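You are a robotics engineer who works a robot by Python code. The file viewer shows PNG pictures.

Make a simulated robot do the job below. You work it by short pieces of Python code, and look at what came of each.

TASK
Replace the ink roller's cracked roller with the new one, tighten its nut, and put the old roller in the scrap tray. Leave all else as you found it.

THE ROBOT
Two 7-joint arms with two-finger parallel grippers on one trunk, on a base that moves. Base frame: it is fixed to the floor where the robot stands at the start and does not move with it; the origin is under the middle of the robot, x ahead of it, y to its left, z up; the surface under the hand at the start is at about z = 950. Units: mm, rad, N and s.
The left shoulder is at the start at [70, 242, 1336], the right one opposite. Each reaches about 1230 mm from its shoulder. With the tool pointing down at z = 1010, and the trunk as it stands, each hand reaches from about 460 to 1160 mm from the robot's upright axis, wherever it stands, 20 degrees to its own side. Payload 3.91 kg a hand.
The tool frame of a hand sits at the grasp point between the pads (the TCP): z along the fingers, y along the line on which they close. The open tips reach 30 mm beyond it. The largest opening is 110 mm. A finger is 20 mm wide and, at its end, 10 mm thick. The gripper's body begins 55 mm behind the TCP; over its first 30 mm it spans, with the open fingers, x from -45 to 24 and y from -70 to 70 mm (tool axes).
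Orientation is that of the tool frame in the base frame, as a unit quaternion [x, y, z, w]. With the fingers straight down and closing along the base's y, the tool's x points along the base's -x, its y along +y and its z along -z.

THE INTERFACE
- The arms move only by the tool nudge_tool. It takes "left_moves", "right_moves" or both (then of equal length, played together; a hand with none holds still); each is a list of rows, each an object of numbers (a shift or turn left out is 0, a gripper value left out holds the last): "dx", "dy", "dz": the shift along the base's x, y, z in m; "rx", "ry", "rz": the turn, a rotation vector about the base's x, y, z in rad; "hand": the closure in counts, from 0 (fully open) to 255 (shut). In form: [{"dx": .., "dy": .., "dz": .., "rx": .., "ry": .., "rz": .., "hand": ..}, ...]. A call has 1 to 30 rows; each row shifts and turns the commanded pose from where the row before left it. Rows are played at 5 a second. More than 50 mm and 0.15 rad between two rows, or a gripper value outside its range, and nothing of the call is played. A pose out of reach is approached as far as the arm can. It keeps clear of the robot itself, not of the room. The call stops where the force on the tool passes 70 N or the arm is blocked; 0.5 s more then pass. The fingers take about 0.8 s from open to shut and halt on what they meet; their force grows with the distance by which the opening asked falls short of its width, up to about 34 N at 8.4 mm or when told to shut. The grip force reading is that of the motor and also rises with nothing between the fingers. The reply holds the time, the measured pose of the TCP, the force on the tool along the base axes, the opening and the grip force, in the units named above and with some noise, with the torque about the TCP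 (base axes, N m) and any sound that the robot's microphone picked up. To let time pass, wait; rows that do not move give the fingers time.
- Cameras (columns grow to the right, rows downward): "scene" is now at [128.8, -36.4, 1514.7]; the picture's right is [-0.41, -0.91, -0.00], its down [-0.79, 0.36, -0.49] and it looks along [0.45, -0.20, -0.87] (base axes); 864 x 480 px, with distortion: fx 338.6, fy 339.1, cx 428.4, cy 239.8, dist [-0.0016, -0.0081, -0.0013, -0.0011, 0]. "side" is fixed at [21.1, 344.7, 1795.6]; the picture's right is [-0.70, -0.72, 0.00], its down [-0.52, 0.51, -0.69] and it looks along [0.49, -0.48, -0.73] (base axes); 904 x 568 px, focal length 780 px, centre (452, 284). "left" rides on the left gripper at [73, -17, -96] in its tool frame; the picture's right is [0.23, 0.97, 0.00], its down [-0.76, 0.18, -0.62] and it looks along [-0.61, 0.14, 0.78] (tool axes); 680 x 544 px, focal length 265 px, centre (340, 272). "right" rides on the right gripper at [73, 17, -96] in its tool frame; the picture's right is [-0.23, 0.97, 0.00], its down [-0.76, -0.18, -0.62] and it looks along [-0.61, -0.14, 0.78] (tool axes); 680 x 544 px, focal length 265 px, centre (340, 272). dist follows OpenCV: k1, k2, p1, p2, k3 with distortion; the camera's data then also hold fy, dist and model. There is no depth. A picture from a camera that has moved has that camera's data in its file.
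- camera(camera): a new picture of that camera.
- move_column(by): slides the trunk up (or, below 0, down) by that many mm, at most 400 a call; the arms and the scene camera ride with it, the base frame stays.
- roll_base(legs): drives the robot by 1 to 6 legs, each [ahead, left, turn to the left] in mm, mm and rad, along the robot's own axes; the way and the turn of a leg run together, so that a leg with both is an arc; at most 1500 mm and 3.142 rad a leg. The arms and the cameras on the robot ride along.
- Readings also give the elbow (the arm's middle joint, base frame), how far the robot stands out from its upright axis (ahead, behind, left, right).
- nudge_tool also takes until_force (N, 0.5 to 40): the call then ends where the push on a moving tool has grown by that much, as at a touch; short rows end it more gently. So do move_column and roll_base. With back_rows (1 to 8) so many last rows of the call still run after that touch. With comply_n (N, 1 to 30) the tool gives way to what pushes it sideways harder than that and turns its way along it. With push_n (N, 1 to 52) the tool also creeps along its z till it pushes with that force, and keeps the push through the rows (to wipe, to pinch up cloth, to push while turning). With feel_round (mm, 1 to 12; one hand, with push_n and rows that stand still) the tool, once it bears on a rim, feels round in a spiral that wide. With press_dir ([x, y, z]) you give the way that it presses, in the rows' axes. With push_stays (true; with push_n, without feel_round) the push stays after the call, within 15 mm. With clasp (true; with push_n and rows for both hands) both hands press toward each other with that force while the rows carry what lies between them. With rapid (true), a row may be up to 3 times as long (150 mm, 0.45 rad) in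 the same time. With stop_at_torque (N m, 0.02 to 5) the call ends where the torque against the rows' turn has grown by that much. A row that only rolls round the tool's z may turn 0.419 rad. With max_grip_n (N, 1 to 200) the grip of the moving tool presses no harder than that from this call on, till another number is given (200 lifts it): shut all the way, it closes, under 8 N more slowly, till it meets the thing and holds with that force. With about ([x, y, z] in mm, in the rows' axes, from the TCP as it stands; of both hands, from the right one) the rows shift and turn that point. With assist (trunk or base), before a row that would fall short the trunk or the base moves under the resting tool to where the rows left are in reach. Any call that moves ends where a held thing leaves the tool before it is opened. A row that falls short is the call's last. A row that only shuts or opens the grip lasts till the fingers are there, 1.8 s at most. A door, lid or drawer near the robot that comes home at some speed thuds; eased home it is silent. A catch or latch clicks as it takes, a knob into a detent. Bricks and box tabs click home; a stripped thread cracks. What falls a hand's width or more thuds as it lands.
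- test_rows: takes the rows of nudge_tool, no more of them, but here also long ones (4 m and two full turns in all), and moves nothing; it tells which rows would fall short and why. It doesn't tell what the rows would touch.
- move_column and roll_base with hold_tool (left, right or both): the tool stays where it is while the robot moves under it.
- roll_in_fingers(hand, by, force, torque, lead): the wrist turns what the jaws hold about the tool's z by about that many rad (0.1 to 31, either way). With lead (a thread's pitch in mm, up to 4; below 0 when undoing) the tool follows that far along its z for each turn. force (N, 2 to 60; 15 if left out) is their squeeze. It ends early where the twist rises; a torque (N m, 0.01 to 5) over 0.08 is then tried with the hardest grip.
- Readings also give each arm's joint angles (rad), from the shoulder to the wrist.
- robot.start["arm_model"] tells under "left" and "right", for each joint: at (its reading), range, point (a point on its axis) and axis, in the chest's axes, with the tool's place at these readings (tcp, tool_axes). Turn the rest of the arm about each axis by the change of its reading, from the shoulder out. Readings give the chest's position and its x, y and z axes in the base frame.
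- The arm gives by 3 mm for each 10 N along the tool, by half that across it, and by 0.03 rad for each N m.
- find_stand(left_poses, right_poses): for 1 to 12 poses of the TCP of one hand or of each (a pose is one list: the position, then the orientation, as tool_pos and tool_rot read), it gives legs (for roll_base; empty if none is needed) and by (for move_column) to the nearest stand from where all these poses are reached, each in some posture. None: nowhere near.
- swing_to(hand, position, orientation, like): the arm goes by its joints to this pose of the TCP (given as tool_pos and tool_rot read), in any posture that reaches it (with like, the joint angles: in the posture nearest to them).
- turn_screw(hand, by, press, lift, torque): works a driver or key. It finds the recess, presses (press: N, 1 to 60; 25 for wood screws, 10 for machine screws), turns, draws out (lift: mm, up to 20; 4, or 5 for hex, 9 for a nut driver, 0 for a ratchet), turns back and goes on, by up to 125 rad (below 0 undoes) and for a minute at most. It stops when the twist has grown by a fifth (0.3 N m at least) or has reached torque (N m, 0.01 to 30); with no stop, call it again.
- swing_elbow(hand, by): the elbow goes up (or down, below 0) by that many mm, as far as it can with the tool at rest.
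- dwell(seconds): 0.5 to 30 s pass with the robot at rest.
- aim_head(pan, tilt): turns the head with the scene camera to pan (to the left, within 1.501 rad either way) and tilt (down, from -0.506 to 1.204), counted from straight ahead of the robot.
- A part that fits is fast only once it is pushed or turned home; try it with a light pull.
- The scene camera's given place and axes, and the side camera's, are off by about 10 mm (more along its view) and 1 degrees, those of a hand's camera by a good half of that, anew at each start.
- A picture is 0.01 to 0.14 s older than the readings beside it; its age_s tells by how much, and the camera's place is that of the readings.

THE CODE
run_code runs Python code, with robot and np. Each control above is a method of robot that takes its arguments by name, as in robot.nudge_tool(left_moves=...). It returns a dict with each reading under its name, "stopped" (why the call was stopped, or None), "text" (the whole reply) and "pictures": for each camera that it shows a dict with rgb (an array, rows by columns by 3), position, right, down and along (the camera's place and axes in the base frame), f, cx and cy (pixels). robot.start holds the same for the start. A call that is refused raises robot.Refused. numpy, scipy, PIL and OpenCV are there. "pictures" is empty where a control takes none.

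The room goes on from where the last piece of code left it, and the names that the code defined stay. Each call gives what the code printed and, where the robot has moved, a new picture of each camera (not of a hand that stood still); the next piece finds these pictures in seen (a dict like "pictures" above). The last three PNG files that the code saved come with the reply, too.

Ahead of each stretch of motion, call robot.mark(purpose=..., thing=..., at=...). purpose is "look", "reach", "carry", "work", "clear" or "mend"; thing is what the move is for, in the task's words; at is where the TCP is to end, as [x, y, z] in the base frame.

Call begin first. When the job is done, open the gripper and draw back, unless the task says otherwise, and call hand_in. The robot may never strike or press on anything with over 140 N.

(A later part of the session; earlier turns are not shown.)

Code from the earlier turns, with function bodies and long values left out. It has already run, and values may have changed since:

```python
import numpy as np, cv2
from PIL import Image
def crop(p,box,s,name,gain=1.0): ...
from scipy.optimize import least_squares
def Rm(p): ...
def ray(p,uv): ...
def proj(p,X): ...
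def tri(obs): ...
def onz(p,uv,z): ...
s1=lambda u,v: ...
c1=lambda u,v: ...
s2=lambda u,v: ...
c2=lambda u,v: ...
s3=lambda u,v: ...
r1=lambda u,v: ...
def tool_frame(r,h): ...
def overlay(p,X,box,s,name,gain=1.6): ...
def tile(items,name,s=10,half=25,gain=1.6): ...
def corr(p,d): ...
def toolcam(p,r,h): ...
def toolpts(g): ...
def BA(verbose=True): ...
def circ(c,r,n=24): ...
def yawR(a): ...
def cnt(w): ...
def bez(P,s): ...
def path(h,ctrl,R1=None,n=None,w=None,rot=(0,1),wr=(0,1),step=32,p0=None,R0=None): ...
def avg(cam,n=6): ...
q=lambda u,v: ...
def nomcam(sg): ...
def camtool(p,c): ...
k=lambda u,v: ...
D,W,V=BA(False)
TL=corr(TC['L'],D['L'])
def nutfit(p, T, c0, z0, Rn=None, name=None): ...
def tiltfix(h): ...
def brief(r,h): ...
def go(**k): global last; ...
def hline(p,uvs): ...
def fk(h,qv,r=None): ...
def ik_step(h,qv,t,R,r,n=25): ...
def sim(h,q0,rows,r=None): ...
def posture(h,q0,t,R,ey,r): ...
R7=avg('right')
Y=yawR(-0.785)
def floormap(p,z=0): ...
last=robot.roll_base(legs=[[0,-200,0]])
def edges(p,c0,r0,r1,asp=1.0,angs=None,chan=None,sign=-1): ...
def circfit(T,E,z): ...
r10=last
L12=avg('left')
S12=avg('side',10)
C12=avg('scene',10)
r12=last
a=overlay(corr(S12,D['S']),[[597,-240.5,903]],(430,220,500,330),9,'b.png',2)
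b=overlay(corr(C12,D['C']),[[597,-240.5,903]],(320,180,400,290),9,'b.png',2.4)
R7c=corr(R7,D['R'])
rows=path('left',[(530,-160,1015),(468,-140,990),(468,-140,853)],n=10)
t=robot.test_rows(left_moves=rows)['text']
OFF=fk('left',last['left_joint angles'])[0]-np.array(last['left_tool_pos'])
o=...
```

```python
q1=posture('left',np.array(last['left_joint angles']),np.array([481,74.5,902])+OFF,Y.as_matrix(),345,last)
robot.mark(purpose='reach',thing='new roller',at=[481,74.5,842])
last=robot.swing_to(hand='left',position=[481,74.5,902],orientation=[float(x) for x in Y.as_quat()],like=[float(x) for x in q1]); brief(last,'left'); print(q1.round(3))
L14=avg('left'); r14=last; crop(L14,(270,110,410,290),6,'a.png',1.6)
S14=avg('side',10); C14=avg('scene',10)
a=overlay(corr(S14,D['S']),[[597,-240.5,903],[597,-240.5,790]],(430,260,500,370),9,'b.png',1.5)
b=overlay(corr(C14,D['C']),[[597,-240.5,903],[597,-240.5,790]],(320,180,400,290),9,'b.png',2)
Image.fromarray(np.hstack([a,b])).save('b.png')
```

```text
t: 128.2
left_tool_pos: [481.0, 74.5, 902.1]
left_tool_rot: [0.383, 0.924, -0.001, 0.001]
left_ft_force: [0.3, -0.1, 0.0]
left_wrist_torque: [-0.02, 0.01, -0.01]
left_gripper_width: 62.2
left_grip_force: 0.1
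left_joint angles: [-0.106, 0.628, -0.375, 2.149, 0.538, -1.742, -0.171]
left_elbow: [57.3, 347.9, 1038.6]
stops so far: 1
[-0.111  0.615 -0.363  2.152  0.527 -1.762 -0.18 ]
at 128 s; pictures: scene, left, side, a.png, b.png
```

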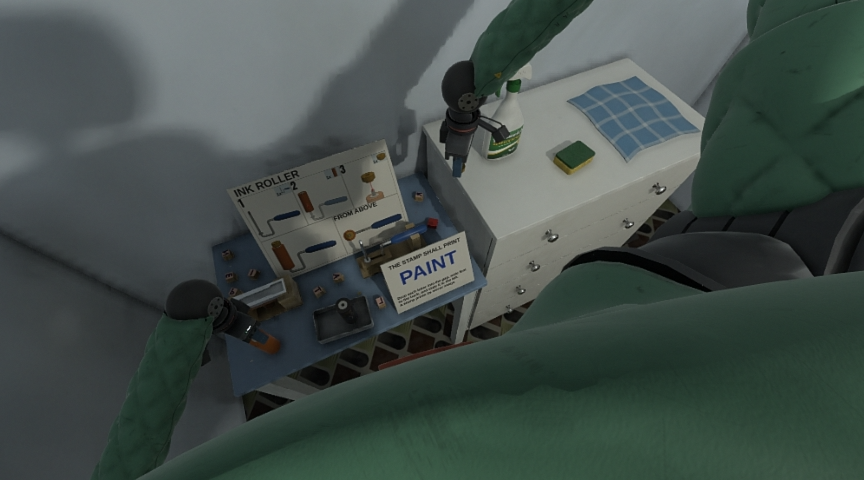

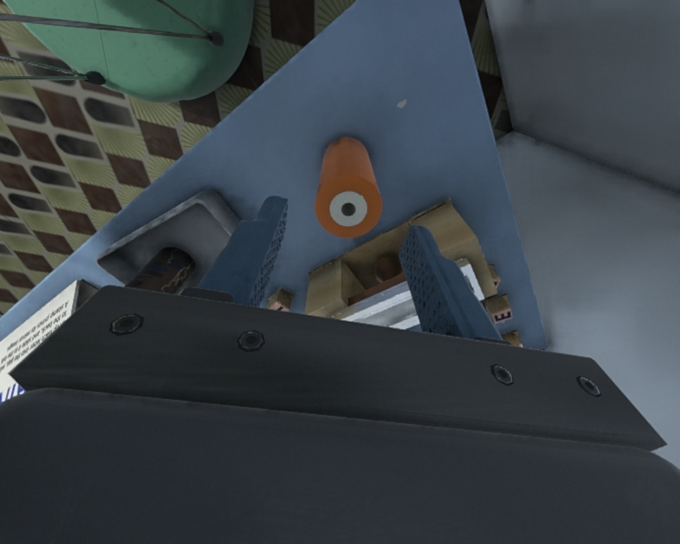

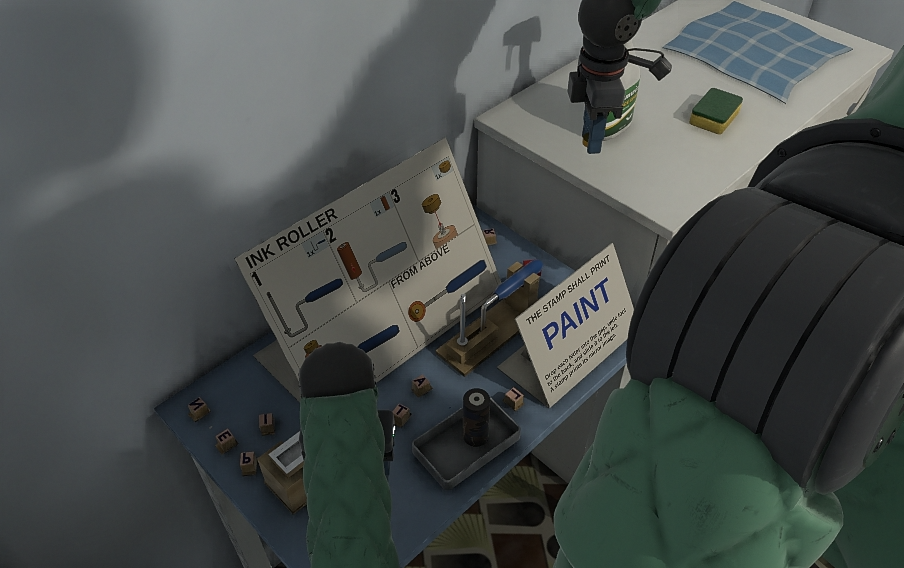

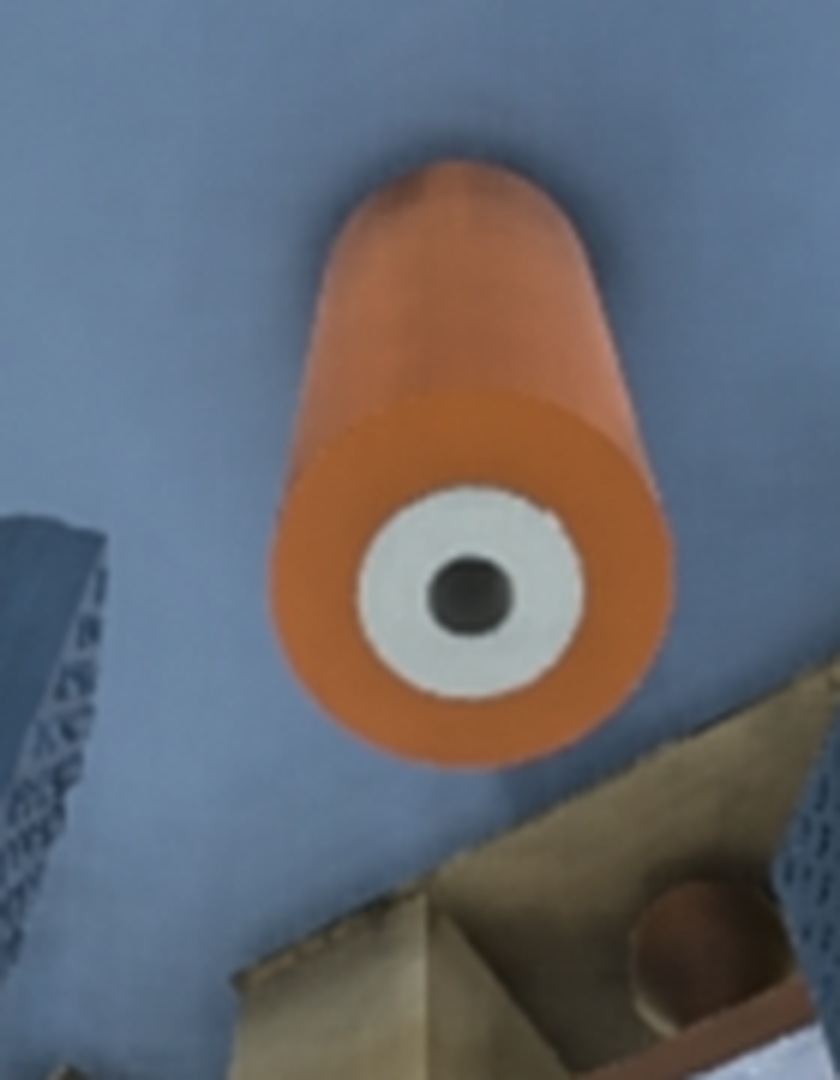

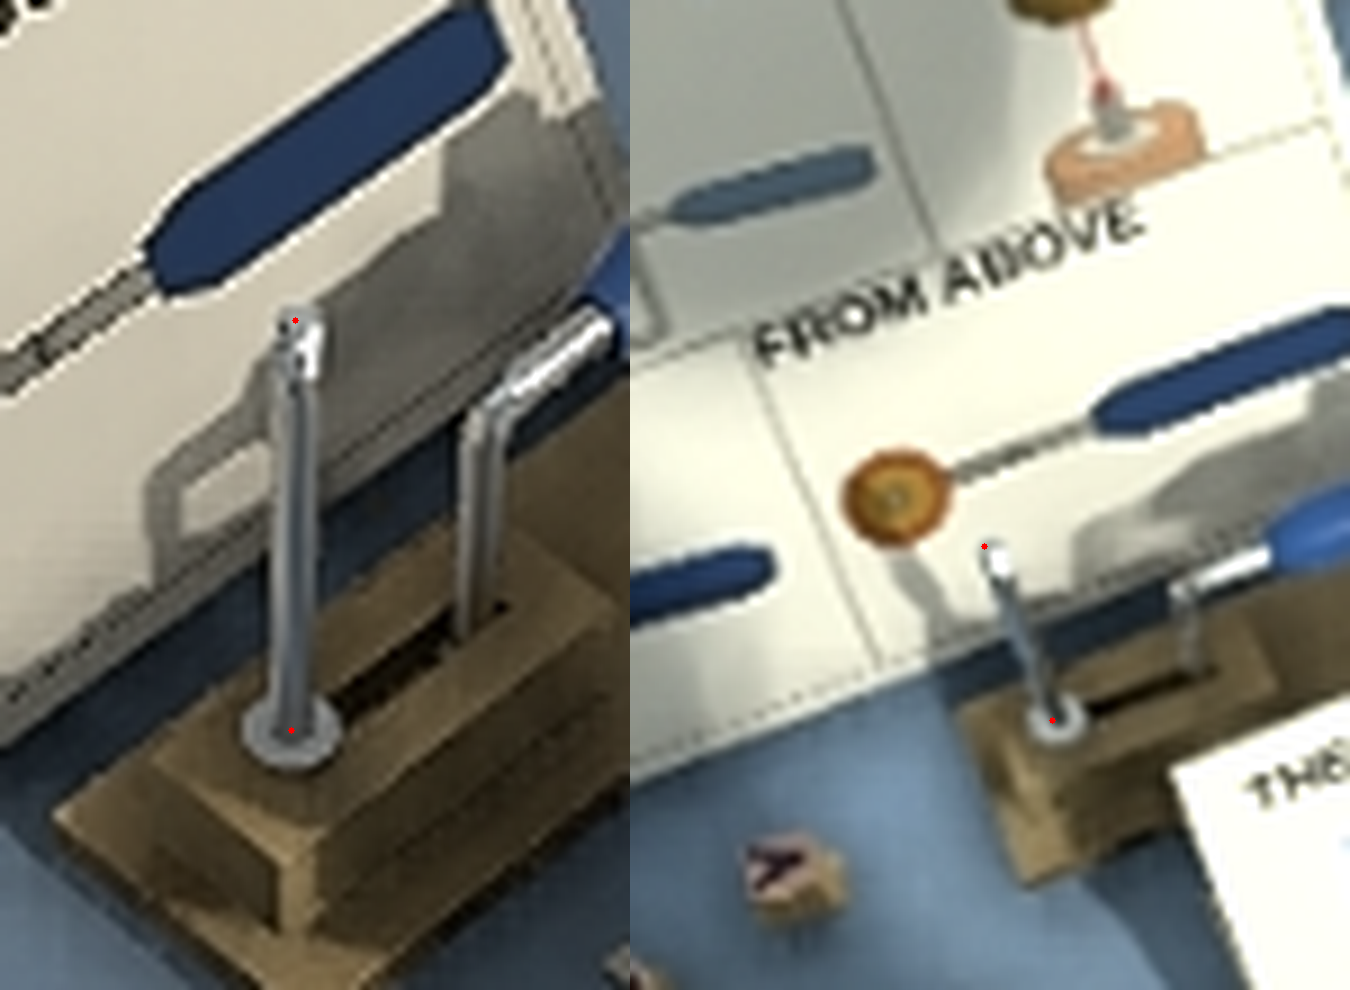

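```python
Eh=edges(L14,(348.5,209),15,23,0.95,chan=[0,.3,.7])
t14,R14=tool_frame(last,'left')
for z in (51,52,53): 
    c=circfit(TL,Eh,z); print(z,c,(t14+R14@np.r_[c[0][:2],z]).round(1))
c=circfit(TL,Eh,52.3)[0]; Xn=t14+R14@np.r_[c[:2],52.3]
d=(Xn-[0,0,8.3]-R14@[.4,0,0]-t14)/1000; print(d)
if np.linalg.norm(d[:2])<.005:
    go(left_moves=[dict(dx=float(d[0]),dy=float(d[1]),dz=-.018),dict(dz=-.024,hand=cnt(54)),dict(dz=float(d[2]+.042+.005),hand=cnt(48)),dict(dz=-.005)])
    L15=avg('left'); crop(L15,(260,150,440,350),5,'a.png',1.6)
    Eh=edges(L15,(349.7,272),21,33,0.82,chan=[0,.3,.7])
    for z in (-9,-8,-7): print(z,circfit(TL,Eh,z))
```

```text
51 (array([ 1.2 ,  0.86, 10.83]), 0.04) [480.8  75.8 851.1]
52 (array([ 0.76,  0.99, 10.91]), 0.04) [481.2  75.6 850.1]
53 (array([ 0.32,  1.11, 10.98]), 0.04) [481.6  75.4 849.1]
[ 0.00061561  0.00074696 -0.06060149]
t: 129.5
left_tool_pos: [482.0, 76.1, 841.7]
left_tool_rot: [0.384, 0.923, -0.001, -0.001]
left_ft_force: [0.4, 0.0, -0.2]
left_wrist_torque: [0.0, 0.0, -0.02]
left_gripper_width: 47.6
left_grip_force: 0.0
left_joint angles: [-0.12, 0.613, -0.41, 2.046, 0.497, -1.635, -0.199]
left_elbow: [49.0, 337.8, 1032.2]
left joints allow a turn about the tool's z of: [3.316, -2.443]
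stops so far: 1
-9 (array([ 1.65, -0.77, 10.68]), 0.04)
-8 (array([ 0.9 , -0.57, 10.8 ]), 0.04)
-7 (array([ 0.14, -0.36, 10.93]), 0.04)
at 129 s; pictures: scene, left, side, a.png
```

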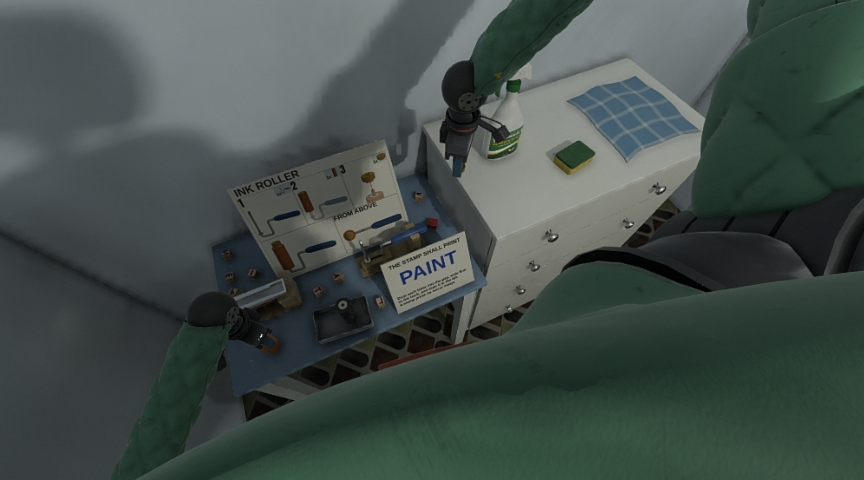

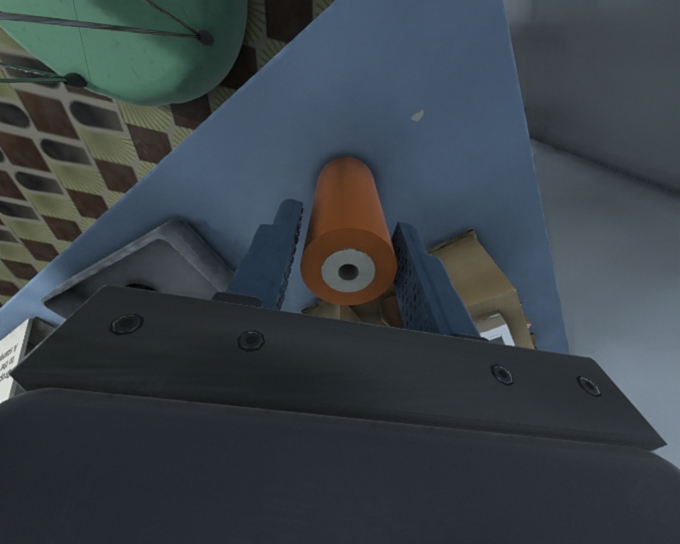

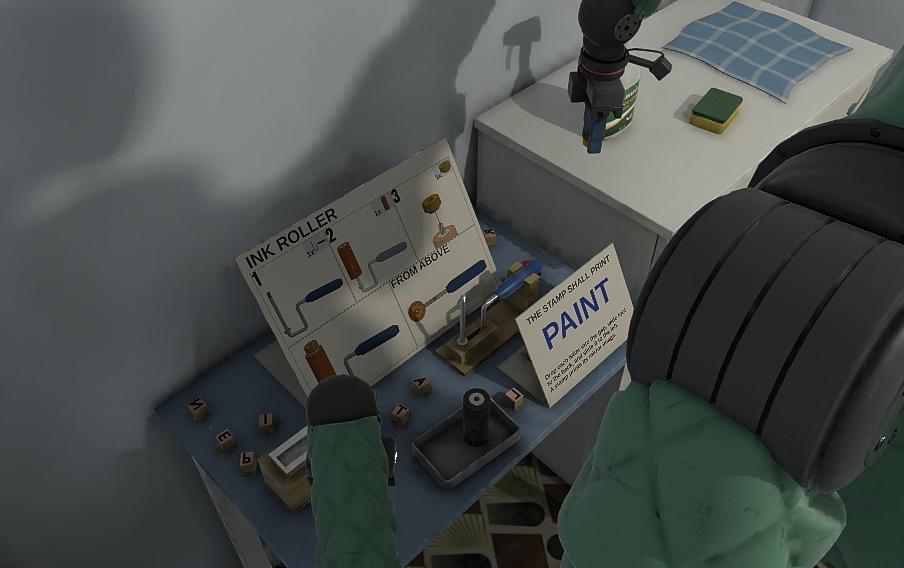

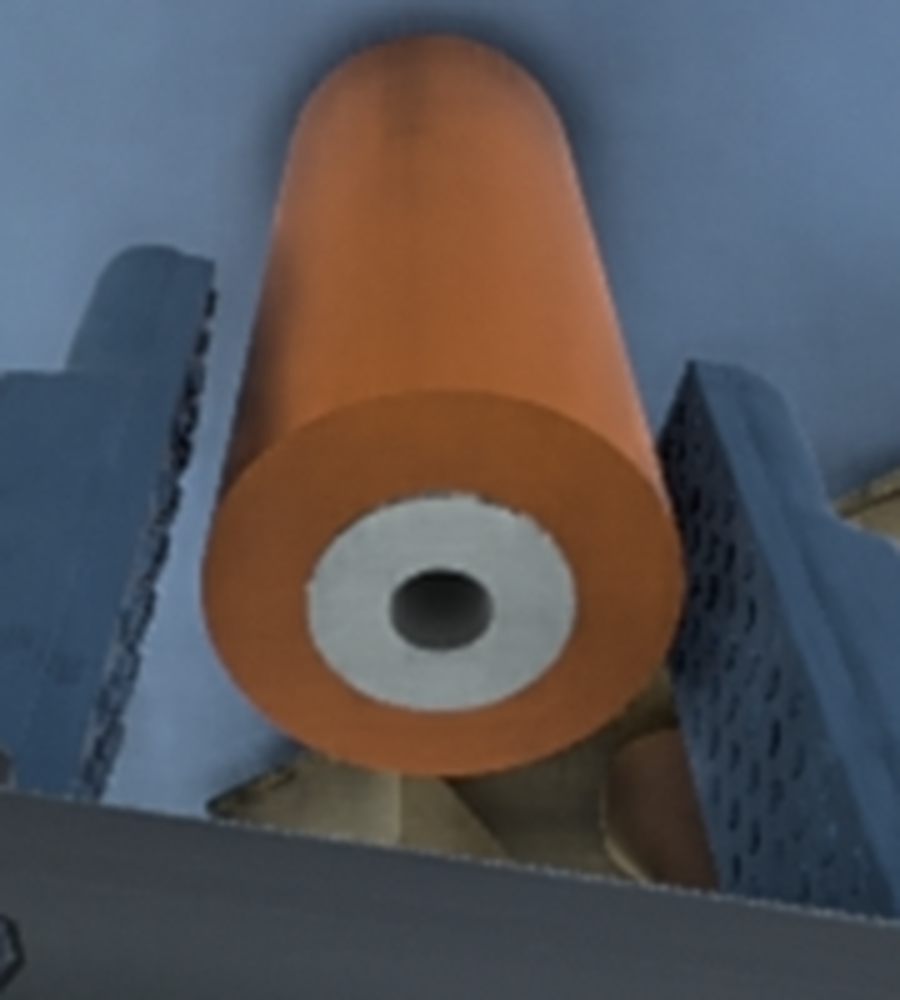

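```python
go(left_moves=[dict(hand=255)],max_grip_n=25)
robot.mark(purpose='carry',thing='new roller',at=[597,-240.5,1025])
go(left_moves=[dict(dz=.012),dict(dz=.026,dy=-.004),dict(dz=.028,dy=-.012),dict(dz=.018,dy=-.014)])
L16=avg('left'); crop(L16,(260,150,440,350),5,'a.png',1.6)
OFF=fk('left',last['left_joint angles'])[0]-np.array(last['left_tool_pos']); print(OFF)
for ey in (225,240,250):
    q1=posture('left',np.array(r12['left_joint angles'])+[-.1,0,.1,0,0,0,0],np.array([597,-240.5,1025])+OFF,Y.as_matrix(),ey,last)
    print('ey',ey,q1.round(2)); 
    print([(fk('left',qq)[0]-OFF).round(0).tolist() for qq in np.linspace(last['left_joint angles'],q1,11)])
    print([(fk('left',qq)[2][3]).round(0).tolist() for qq in np.linspace(last['left_joint angles'],q1,7)])
```

```text
t: 130.0
left_tool_pos: [482.2, 76.1, 841.6]
left_tool_rot: [0.384, 0.923, -0.001, -0.001]
left_ft_force: [0.5, -0.3, -0.7]
left_mean force: [0.2, -0.38, -0.23]
left_wrist_torque: [-0.03, -0.01, 0.0]
left_gripper_width: 38.6
left_grip_force: 17.5
left_joint angles: [-0.12, 0.613, -0.412, 2.046, 0.497, -1.637, -0.199]
left_elbow: [50.3, 338.6, 1031.8]
left joints allow a turn about the tool's z of: [3.316, -2.443]
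stops so far: 1
t: 131.3
left_tool_pos: [481.0, 46.0, 925.2]
left_tool_rot: [0.384, 0.923, -0.001, -0.003]
left_ft_force: [-0.5, -0.7, -1.2]
left_wrist_torque: [0.02, -0.02, 0.03]
left_gripper_width: 38.7
left_grip_force: 21.0
left_joint angles: [-0.066, 0.593, -0.407, 2.187, 0.525, -1.819, -0.131]
left_elbow: [76.3, 333.3, 1024.3]
left joints allow a turn about the tool's z of: [3.316, -2.269]
stops so far: 1
[-5.62007303  1.76246569  3.22037645]
ey 225 [ 0.75  0.4  -1.18  1.94  0.87 -1.82  0.51]
[[481.0, 46.0, 925.0], [500.0, 9.0, 932.0], [517.0, -27.0, 940.0], [532.0, -62.0, 949.0], [545.0, -95.0, 960.0], [557.0, -126.0, 971.0], [567.0, -154.0, 983.0], [576.0, -180.0, 994.0], [583.0, -203.0, 1005.0], [590.0, -224.0, 1015.0], [597.0, -240.0, 1025.0]]
[[74.0, 333.0, 1024.0], [135.0, 315.0, 1018.0], [197.0, 297.0, 1021.0], [259.0, 279.0, 1032.0], [319.0, 261.0, 1053.0], [377.0, 243.0, 1083.0], [430.0, 225.0, 1121.0]]
ey 240 [ 0.85  0.44 -1.29  1.94  0.95 -1.73  0.57]
[[481.0, 46.0, 925.0], [502.0, 5.0, 933.0], [520.0, -35.0, 943.0], [536.0, -72.0, 954.0], [548.0, -107.0, 966.0], [559.0, -139.0, 978.0], [568.0, -167.0, 989.0], [576.0, -192.0, 1000.0], [583.0, -212.0, 1009.0], [590.0, -229.0, 1018.0], [597.0, -240.0, 1025.0]]
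[[74.0, 333.0, 1024.0], [142.0, 317.0, 1020.0], [211.0, 301.0, 1027.0], [279.0, 285.0, 1045.0], [343.0, 270.0, 1073.0], [404.0, 255.0, 1111.0], [458.0, 240.0, 1159.0]]
ey 250 [ 0.96  0.46 -1.42  1.94  1.02 -1.64  0.63]
[[481.0, 46.0, 925.0], [504.0, -0.0, 935.0], [523.0, -44.0, 947.0], [539.0, -85.0, 959.0], [551.0, -122.0, 972.0], [561.0, -155.0, 984.0], [568.0, -183.0, 996.0], [575.0, -206.0, 1005.0], [581.0, -223.0, 1013.0], [588.0, -235.0, 1020.0], [597.0, -240.0, 1025.0]]
[[74.0, 333.0, 1024.0], [150.0, 318.0, 1022.0], [226.0, 304.0, 1033.0], [299.0, 289.0, 1057.0], [368.0, 275.0, 1094.0], [431.0, 262.0, 1142.0], [484.0, 250.0, 1201.0]]
at 131 s; pictures: scene, left, side, a.png
```

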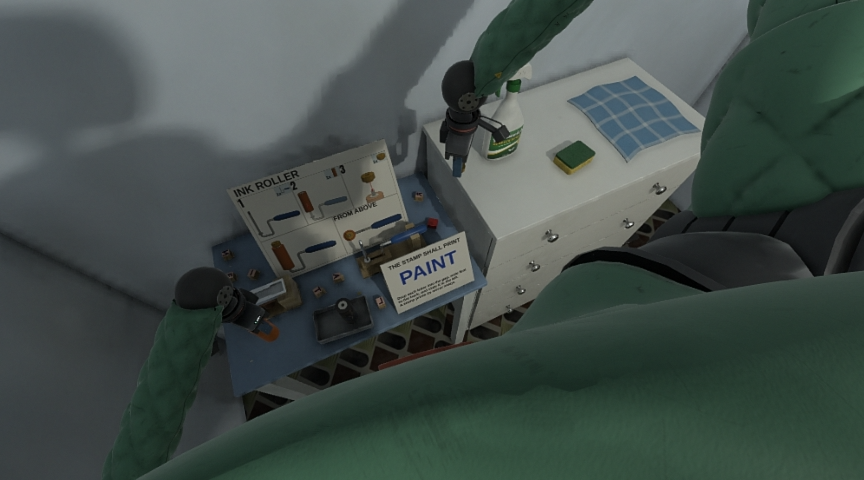

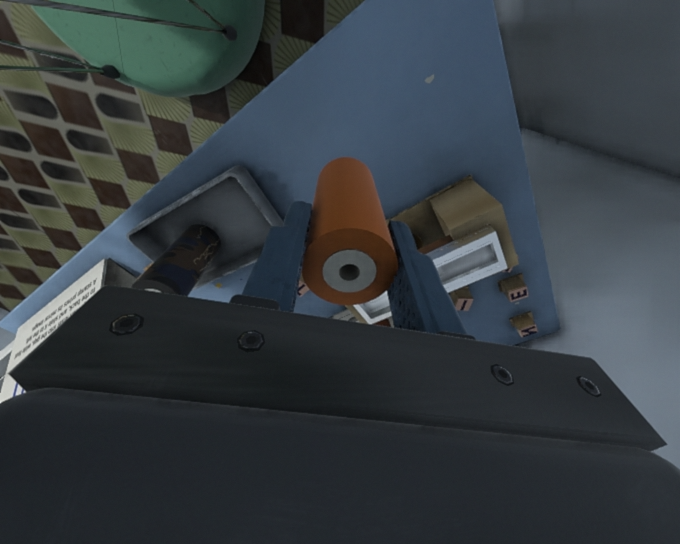

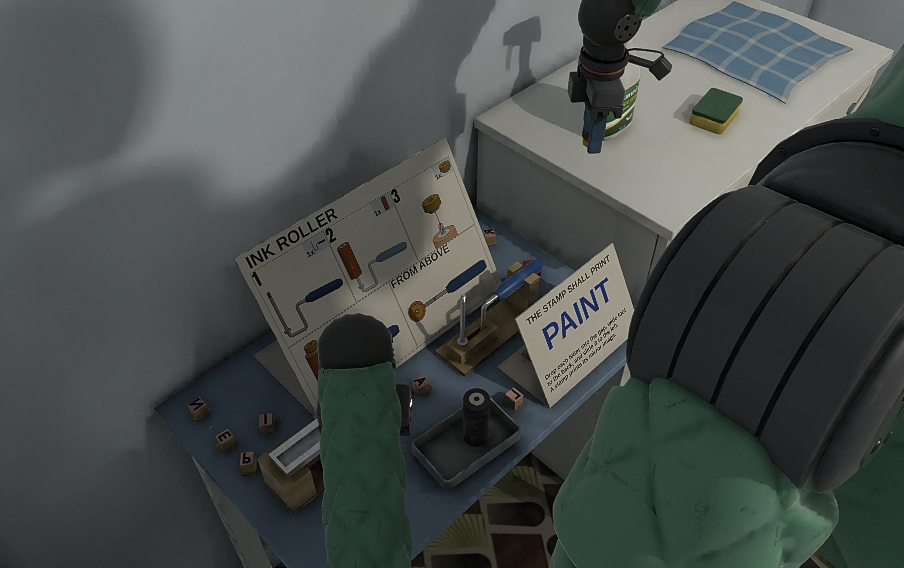

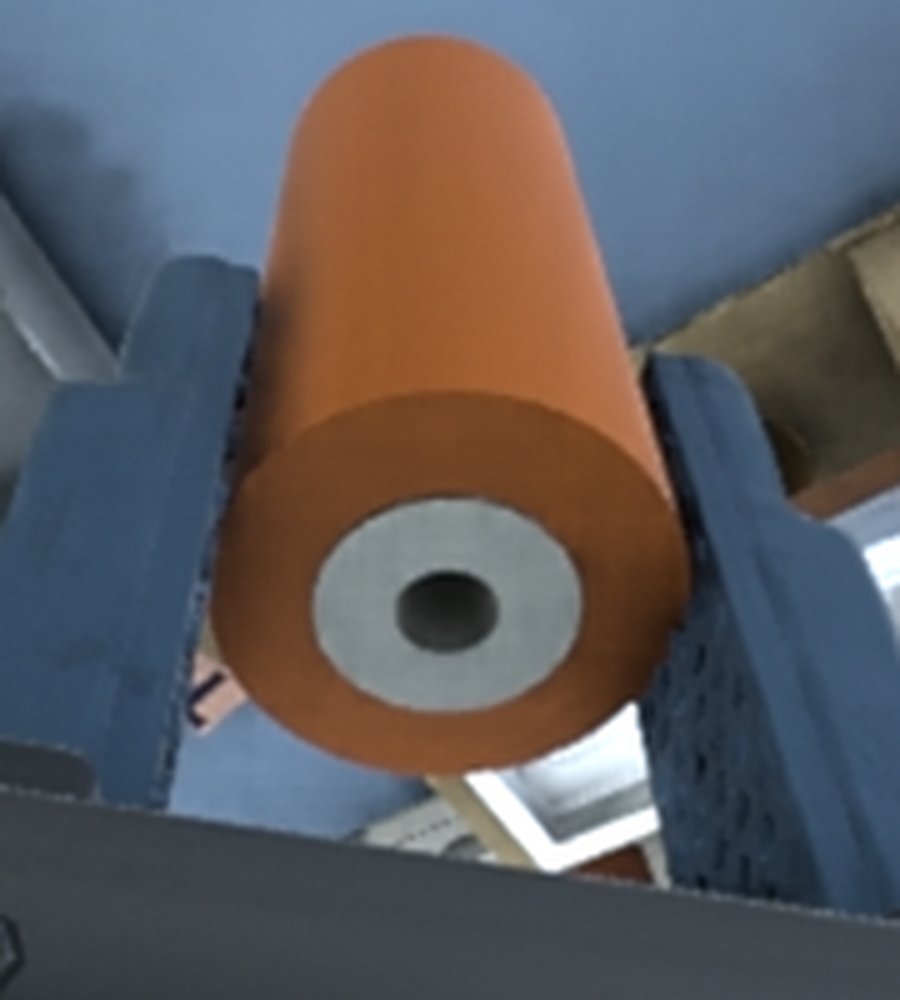

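```python
q1=posture('left',np.array(r12['left_joint angles'])+[-.1,0,.1,0,0,0,0],np.array([597,-240.8,1022])+OFF,Y.as_matrix(),232,last)
print([(lambda f:(f[0]-OFF+f[1][:,2]*92).round(0).tolist())(fk('left',qq)) for qq in np.linspace(last['left_joint angles'],q1,11)])
B=np.array([(lambda f:(f[0]-OFF+f[1][:,2]*92))(fk('left',qq)) for qq in np.linspace(last['left_joint angles'],q1,60)])
bad=((np.linalg.norm(B[:,:2]-[597,-240.5],axis=1)<32)&(B[:,2]<910))|((np.linalg.norm(B[:,:2]-[468,-140],axis=1)<52)&(B[:,2]<862))|((B[:,0]>535)&(B[:,1]>-55)&(B[:,2]<838))
print(bad.any())
if not bad.any():
    last=robot.swing_to(hand='left',position=[597,-240.8,1022],orientation=[float(x) for x in Y.as_quat()],like=[float(x) for x in q1]); brief(last,'left')
    L17=avg('left'); S17=avg('side',10); C17=avg('scene',10); r17=last
    a=overlay(L12,[[0,0,0]],(305,125,385,215),8,'a.png',1.8); b=overlay(L17,[[0,0,0]],(305,125,385,215),8,'a.png',1.8)
    Image.fromarray(np.hstack([a,b])).save('a.png')
    t,R=tool_frame(last,'left'); Mb=np.vstack([circ(t+R@[0,0,91],20),circ(t+R@[0,0,-8.3],11),[[597,-240.5,903]]])
    a=overlay(corr(S17,D['S']),Mb,(430,215,500,325),9,'b.png',1.6)
    t,R=tool_frame(r12,'left'); Mb=np.vstack([circ(t+R@[0,0,91],20),circ(t+R@[0,0,-8.3],11),[[597,-240.5,903]]])
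    b=overlay(corr(S12,D['S']),Mb,(430,215,500,325),9,'b.png',1.6)
    Image.fromarray(np.hstack([a,b])).save('b.png')
```

```text
[[481.0, 46.0, 833.0], [501.0, 3.0, 840.0], [518.0, -37.0, 849.0], [533.0, -75.0, 859.0], [546.0, -110.0, 870.0], [557.0, -142.0, 881.0], [566.0, -170.0, 892.0], [574.0, -194.0, 903.0], [582.0, -214.0, 913.0], [589.0, -230.0, 922.0], [597.0, -241.0, 930.0]]
False
t: 135.1
left_tool_pos: [595.5, -240.2, 1022.3]
left_tool_rot: [0.382, 0.924, -0.002, -0.001]
left_ft_force: [0.3, -0.5, -1.2]
left_wrist_torque: [0.01, -0.01, 0.02]
left_gripper_width: 38.7
left_grip_force: 20.5
left_joint angles: [0.803, 0.431, -1.239, 1.953, 0.908, -1.765, 0.548]
left_elbow: [441.6, 235.2, 1138.6]
stops so far: 1
at 135 s; pictures: scene, left, side, a.png, b.png
```

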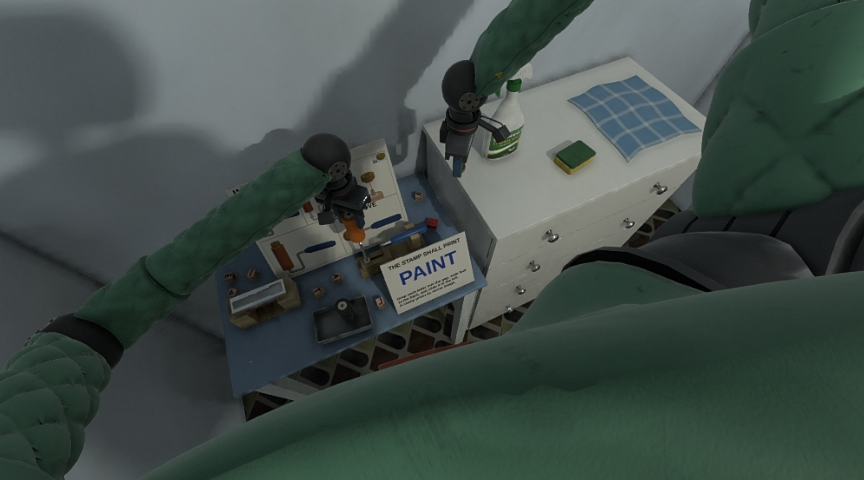

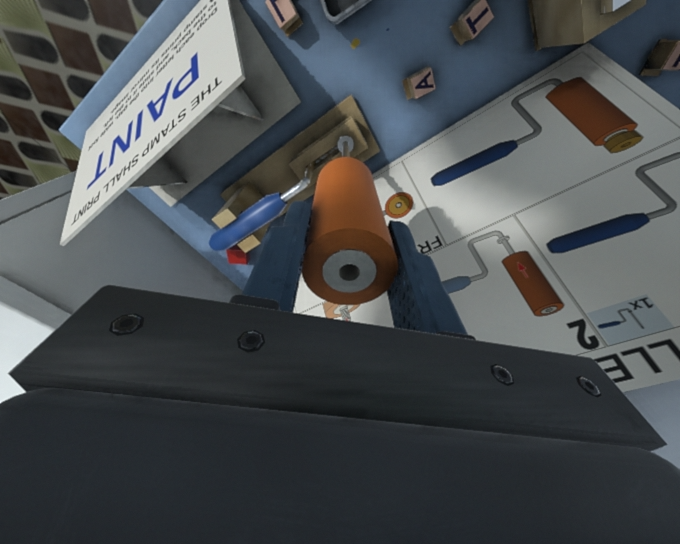

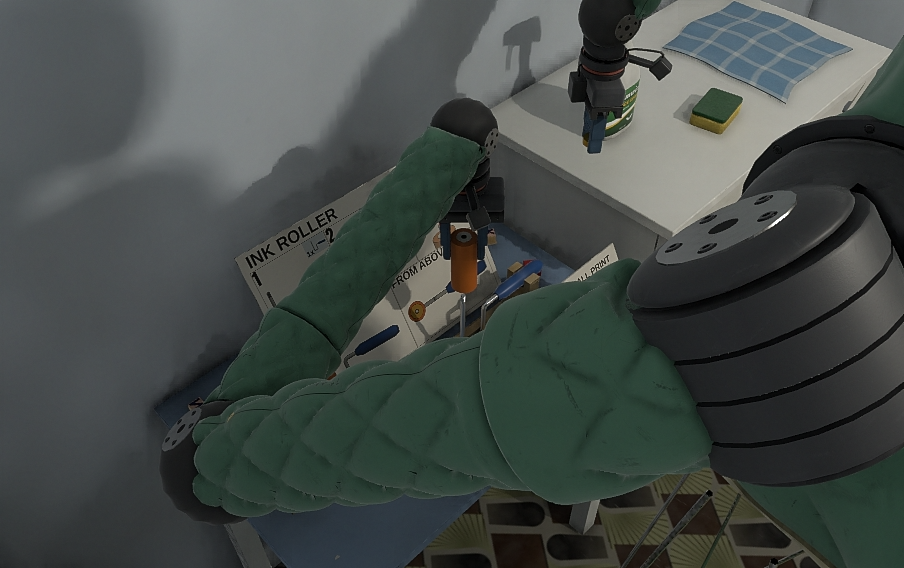

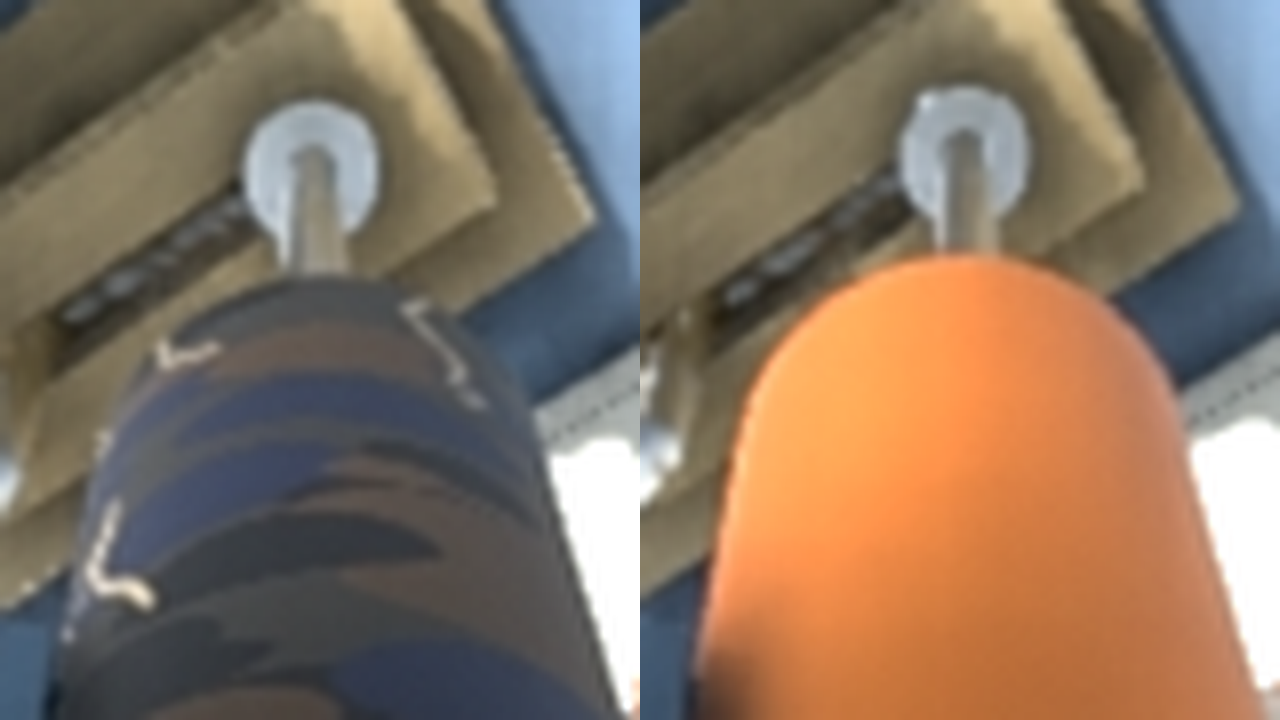

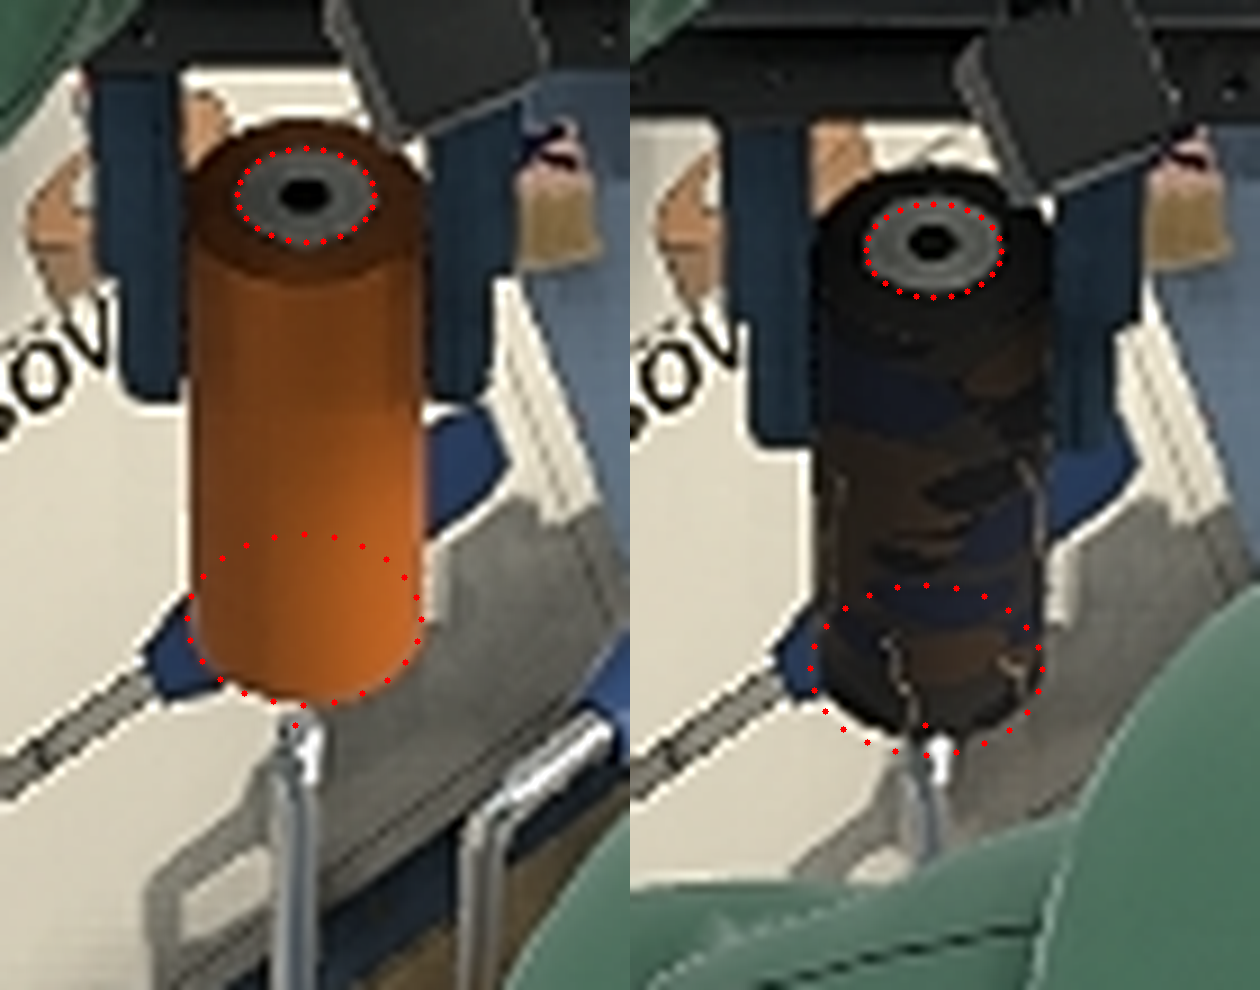

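```python
def circfitR(T,E,z,Rr):
    Q=np.array([(lambda o,d:o+d*(z-o[2])/d[2])(*ray(T,e)) for e in E])[:,:2]
    s=least_squares(lambda x:np.linalg.norm(Q-x[:2],axis=1)-Rr,circfit(T,E,z)[0][:2],loss='cauchy',f_scale=.2)
    return s.x.round(2),round(float(np.median(abs(s.fun))),2)
angs=np.linspace(np.pi+.45,2*np.pi-.45,40)
En=edges(L17,(345.5,186),25,33,1,angs,chan=[1,-.8,-.2]); Eo=edges(L12,(345,188),25,33,1,angs,chan=[1,.5,-.8],sign=1)
bn=circfitR(TL,En,90.7,19.8); bo=circfitR(TL,Eo,90.7,19.8); print('new',circfit(TL,En,90.7),bn,'old',circfit(TL,Eo,90.7),bo)
hn=circfit(TL,edges(L17,(349.7,272),21,33,0.82,chan=[0,.3,.7]),-8.3); ho=circfit(TL,edges(L12,(349.7,272),21,33,0.82,chan=[0,.3,.7]),-8.3); print(hn,ho)
for nm,r,b,h in(('old10',r10,bo,ho),('old12',r12,bo,ho),('new',r17,bn,hn)):
    t,R=tool_frame(r,'left'); print(nm,'bottom',(t+R@np.r_[b[0],91.7]).round(1),'top',(t+R@np.r_[h[0][:2],-8.3]).round(1))
for nm,r,p,c0 in(('old12',r12,L12,(344,146.7)),('new',r17,L17,(345.7,144.7))):
    t,R=tool_frame(r,'left'); z=t[2]-790
    E=edges(p,c0,6,11,1.07,np.linspace(np.pi-.7,2*np.pi+.7,40),chan=[-.3,0,1]); c=circfit(TL,E,z); print(nm,'collar',c,(t+R@np.r_[c[0][:2],z]).round(1))
Sc=corr(S17,D['S'])
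E=edges(S17,(464,283.5),10,16,.74,np.linspace(0,np.pi,30),chan=[1,-.3,-.9]); print('side bottom',circfit(Sc,E,931.5),circfitR(Sc,E,931.5,20))
E=edges(S12,(463,288.5),10,16,.74,np.linspace(0,np.pi,30),sign=1); print('side old bottom',circfit(Sc,E,918.4),circfitR(Sc,E,918.4,20))
print('tip side',onz(Sc,(430+299/9,260+322/9),903.4))
tile([(S14,(463,300)),(C17,(358,243))],'a.png',s=20,half=16,gain=1.4)
```

```text
new (array([-0.37, -0.07, 20.02]), 0.03) (array([-0.12, -0.13]), 0.04) old (array([ 1.22, -0.58, 16.93]), 0.39) (array([-1.63,  0.27]), 0.17)
(array([ 1.  , -0.14, 10.79]), 0.03) (array([ 0.49,  0.02, 11.  ]), 0.06)
old10 bottom [ 598.5 -240.8  789.7] top [ 596.5 -240.2  889.7]
old12 bottom [ 597.8 -241.   917.4] top [ 596.1 -240.3 1017.4]
new bottom [ 595.2 -240.6  930.6] top [ 594.7 -239.6 1030.6]
old12 collar (array([-2.67,  0.82,  9.13]), 0.11) [ 599.  -240.5  790. ]
new collar (array([-2.89,  2.91,  9.13]), 0.13) [ 598.8 -240.9  790. ]
side bottom (array([ 594.56, -240.65,   19.5 ]), 0.1) (array([ 595.11, -240.9 ]), 0.16)
side old bottom (array([ 597.85, -242.29,   19.67]), 0.19) (array([ 598.33, -242.57]), 0.18)
tip side [ 596.  -240.3  903.4]
at 135 s; pictures: a.png
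```

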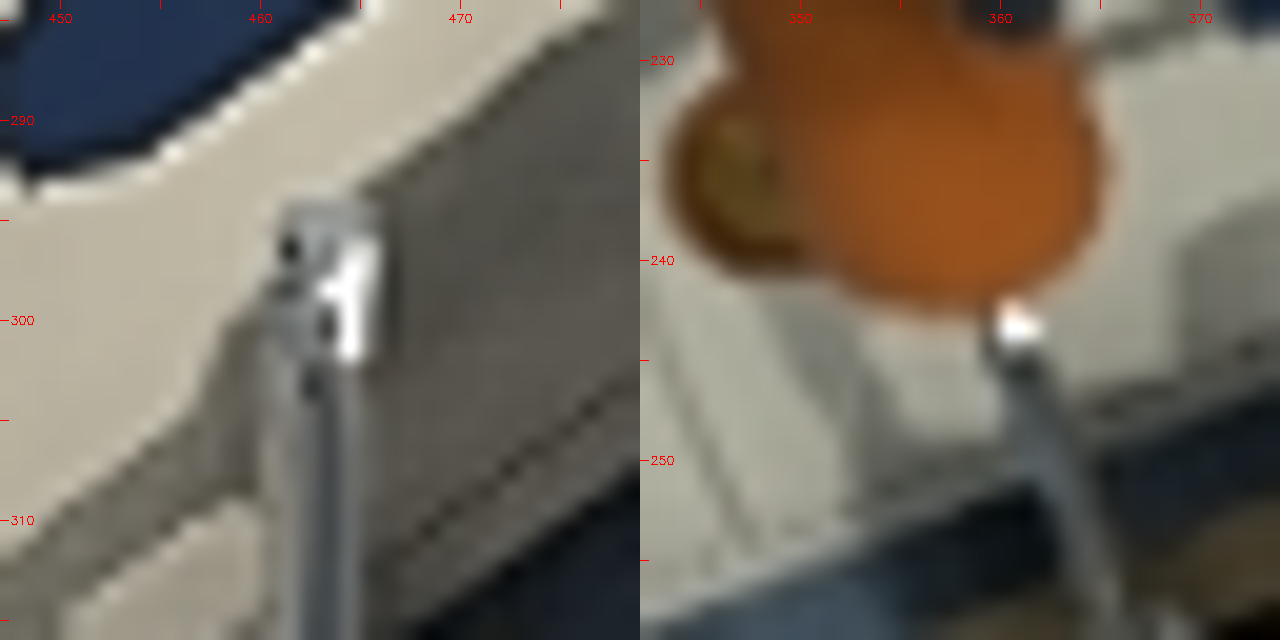

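```python
robot.mark(purpose='carry',thing='new roller',at=[597.5,-240.6,881.5])
def bot():
    t,R=tool_frame(last,'left'); return (t+R@np.r_[bn[0],91.7]).round(1)
go(left_moves=[dict(dx=.0007,dz=-.010),dict(dx=.0004,dz=-.009),dict(dz=-.004),dict(dz=0.)]); print(bot())
S18=avg('side',10); t,R=tool_frame(last,'left')
c0=proj(Sc,bot()); E=edges(S18,c0,10,16,.74,np.linspace(0,np.pi,30),chan=[1,-.3,-.9]); print('side bottom',circfitR(Sc,E,bot()[2]+.9,20))
overlay(Sc,np.vstack([circ([596.3,-240.6,bot()[2]+1],20)]),(430,235,500,335),9,'b.png',1.6);
```

```text
t: 136.1
left_tool_pos: [597.2, -241.5, 997.0]
left_tool_rot: [0.382, 0.924, -0.002, -0.001]
left_ft_force: [0.1, -0.1, -1.2]
left_wrist_torque: [0.02, -0.02, 0.03]
left_gripper_width: 38.7
left_grip_force: 20.3
left_joint angles: [0.785, 0.431, -1.253, 1.927, 0.883, -1.735, 0.532]
left_elbow: [435.3, 235.1, 1134.0]
left joints allow a turn about the tool's z of: [3.84, -2.793]
stops so far: 1
[ 596.9 -241.9  905.3]
side bottom (array([ 597.58, -242.01]), 0.13)
at 136 s; pictures: scene, left, side, b.png
```

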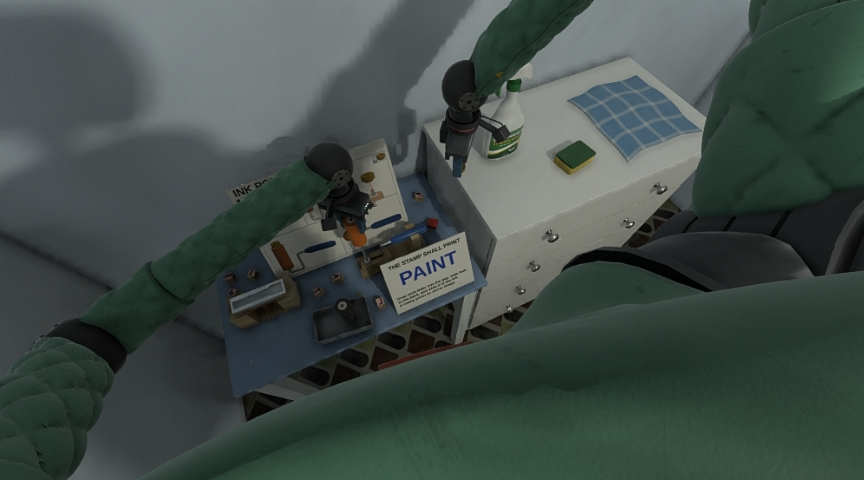

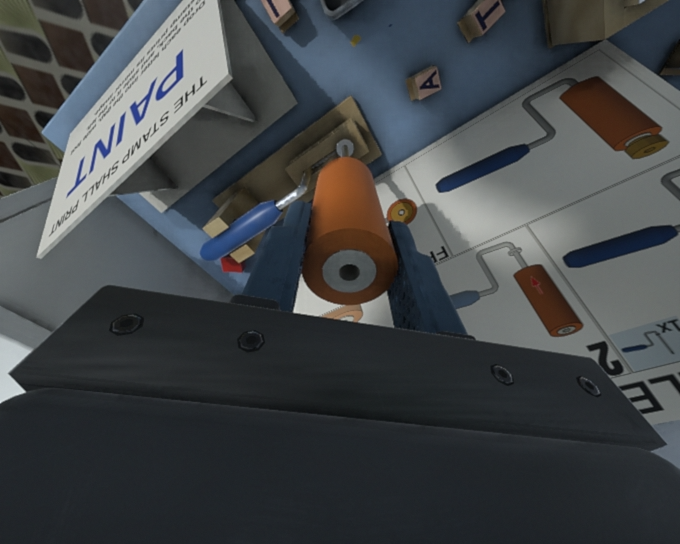

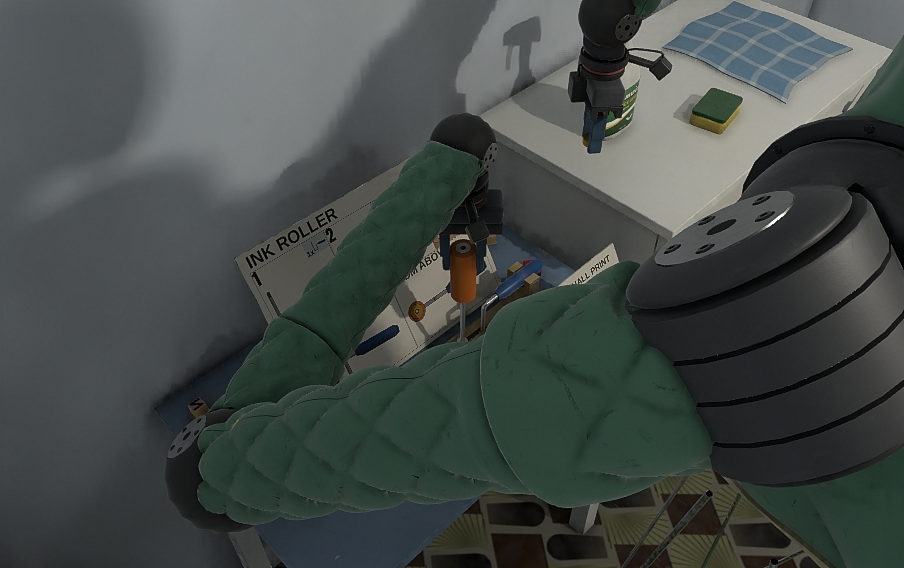

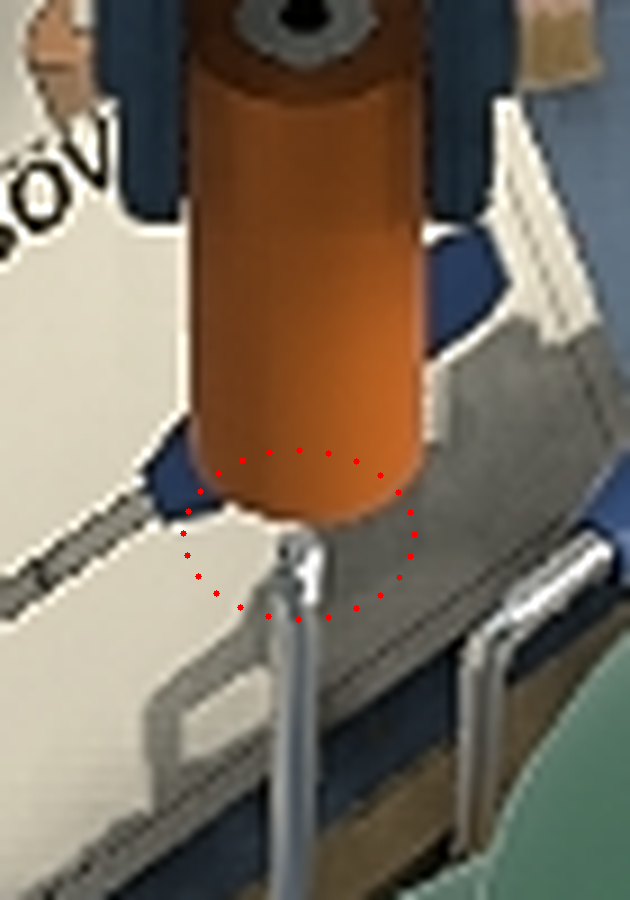

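```python
go(left_moves=[dict(dx=-.0007,dy=.0012),dict(dz=-.001)]+[dict(dz=-.002)]*9,until_force=4); print(bot())
```

```text
t: 138.7
left_tool_pos: [596.8, -239.6, 979.8]
left_tool_rot: [0.382, 0.924, -0.003, -0.001]
left_ft_force: [0.5, 0.3, -1.6]
left_wrist_torque: [-0.01, -0.01, -0.01]
left_gripper_width: 38.7
left_grip_force: 20.9
left_joint angles: [0.77, 0.435, -1.264, 1.908, 0.862, -1.707, 0.52]
left_elbow: [433.5, 240.0, 1128.8]
left joints allow a turn about the tool's z of: [3.84, -2.793]
stops so far: 1
[ 596.4 -240.2  888.1]
at 139 s; pictures: scene, left, side
```

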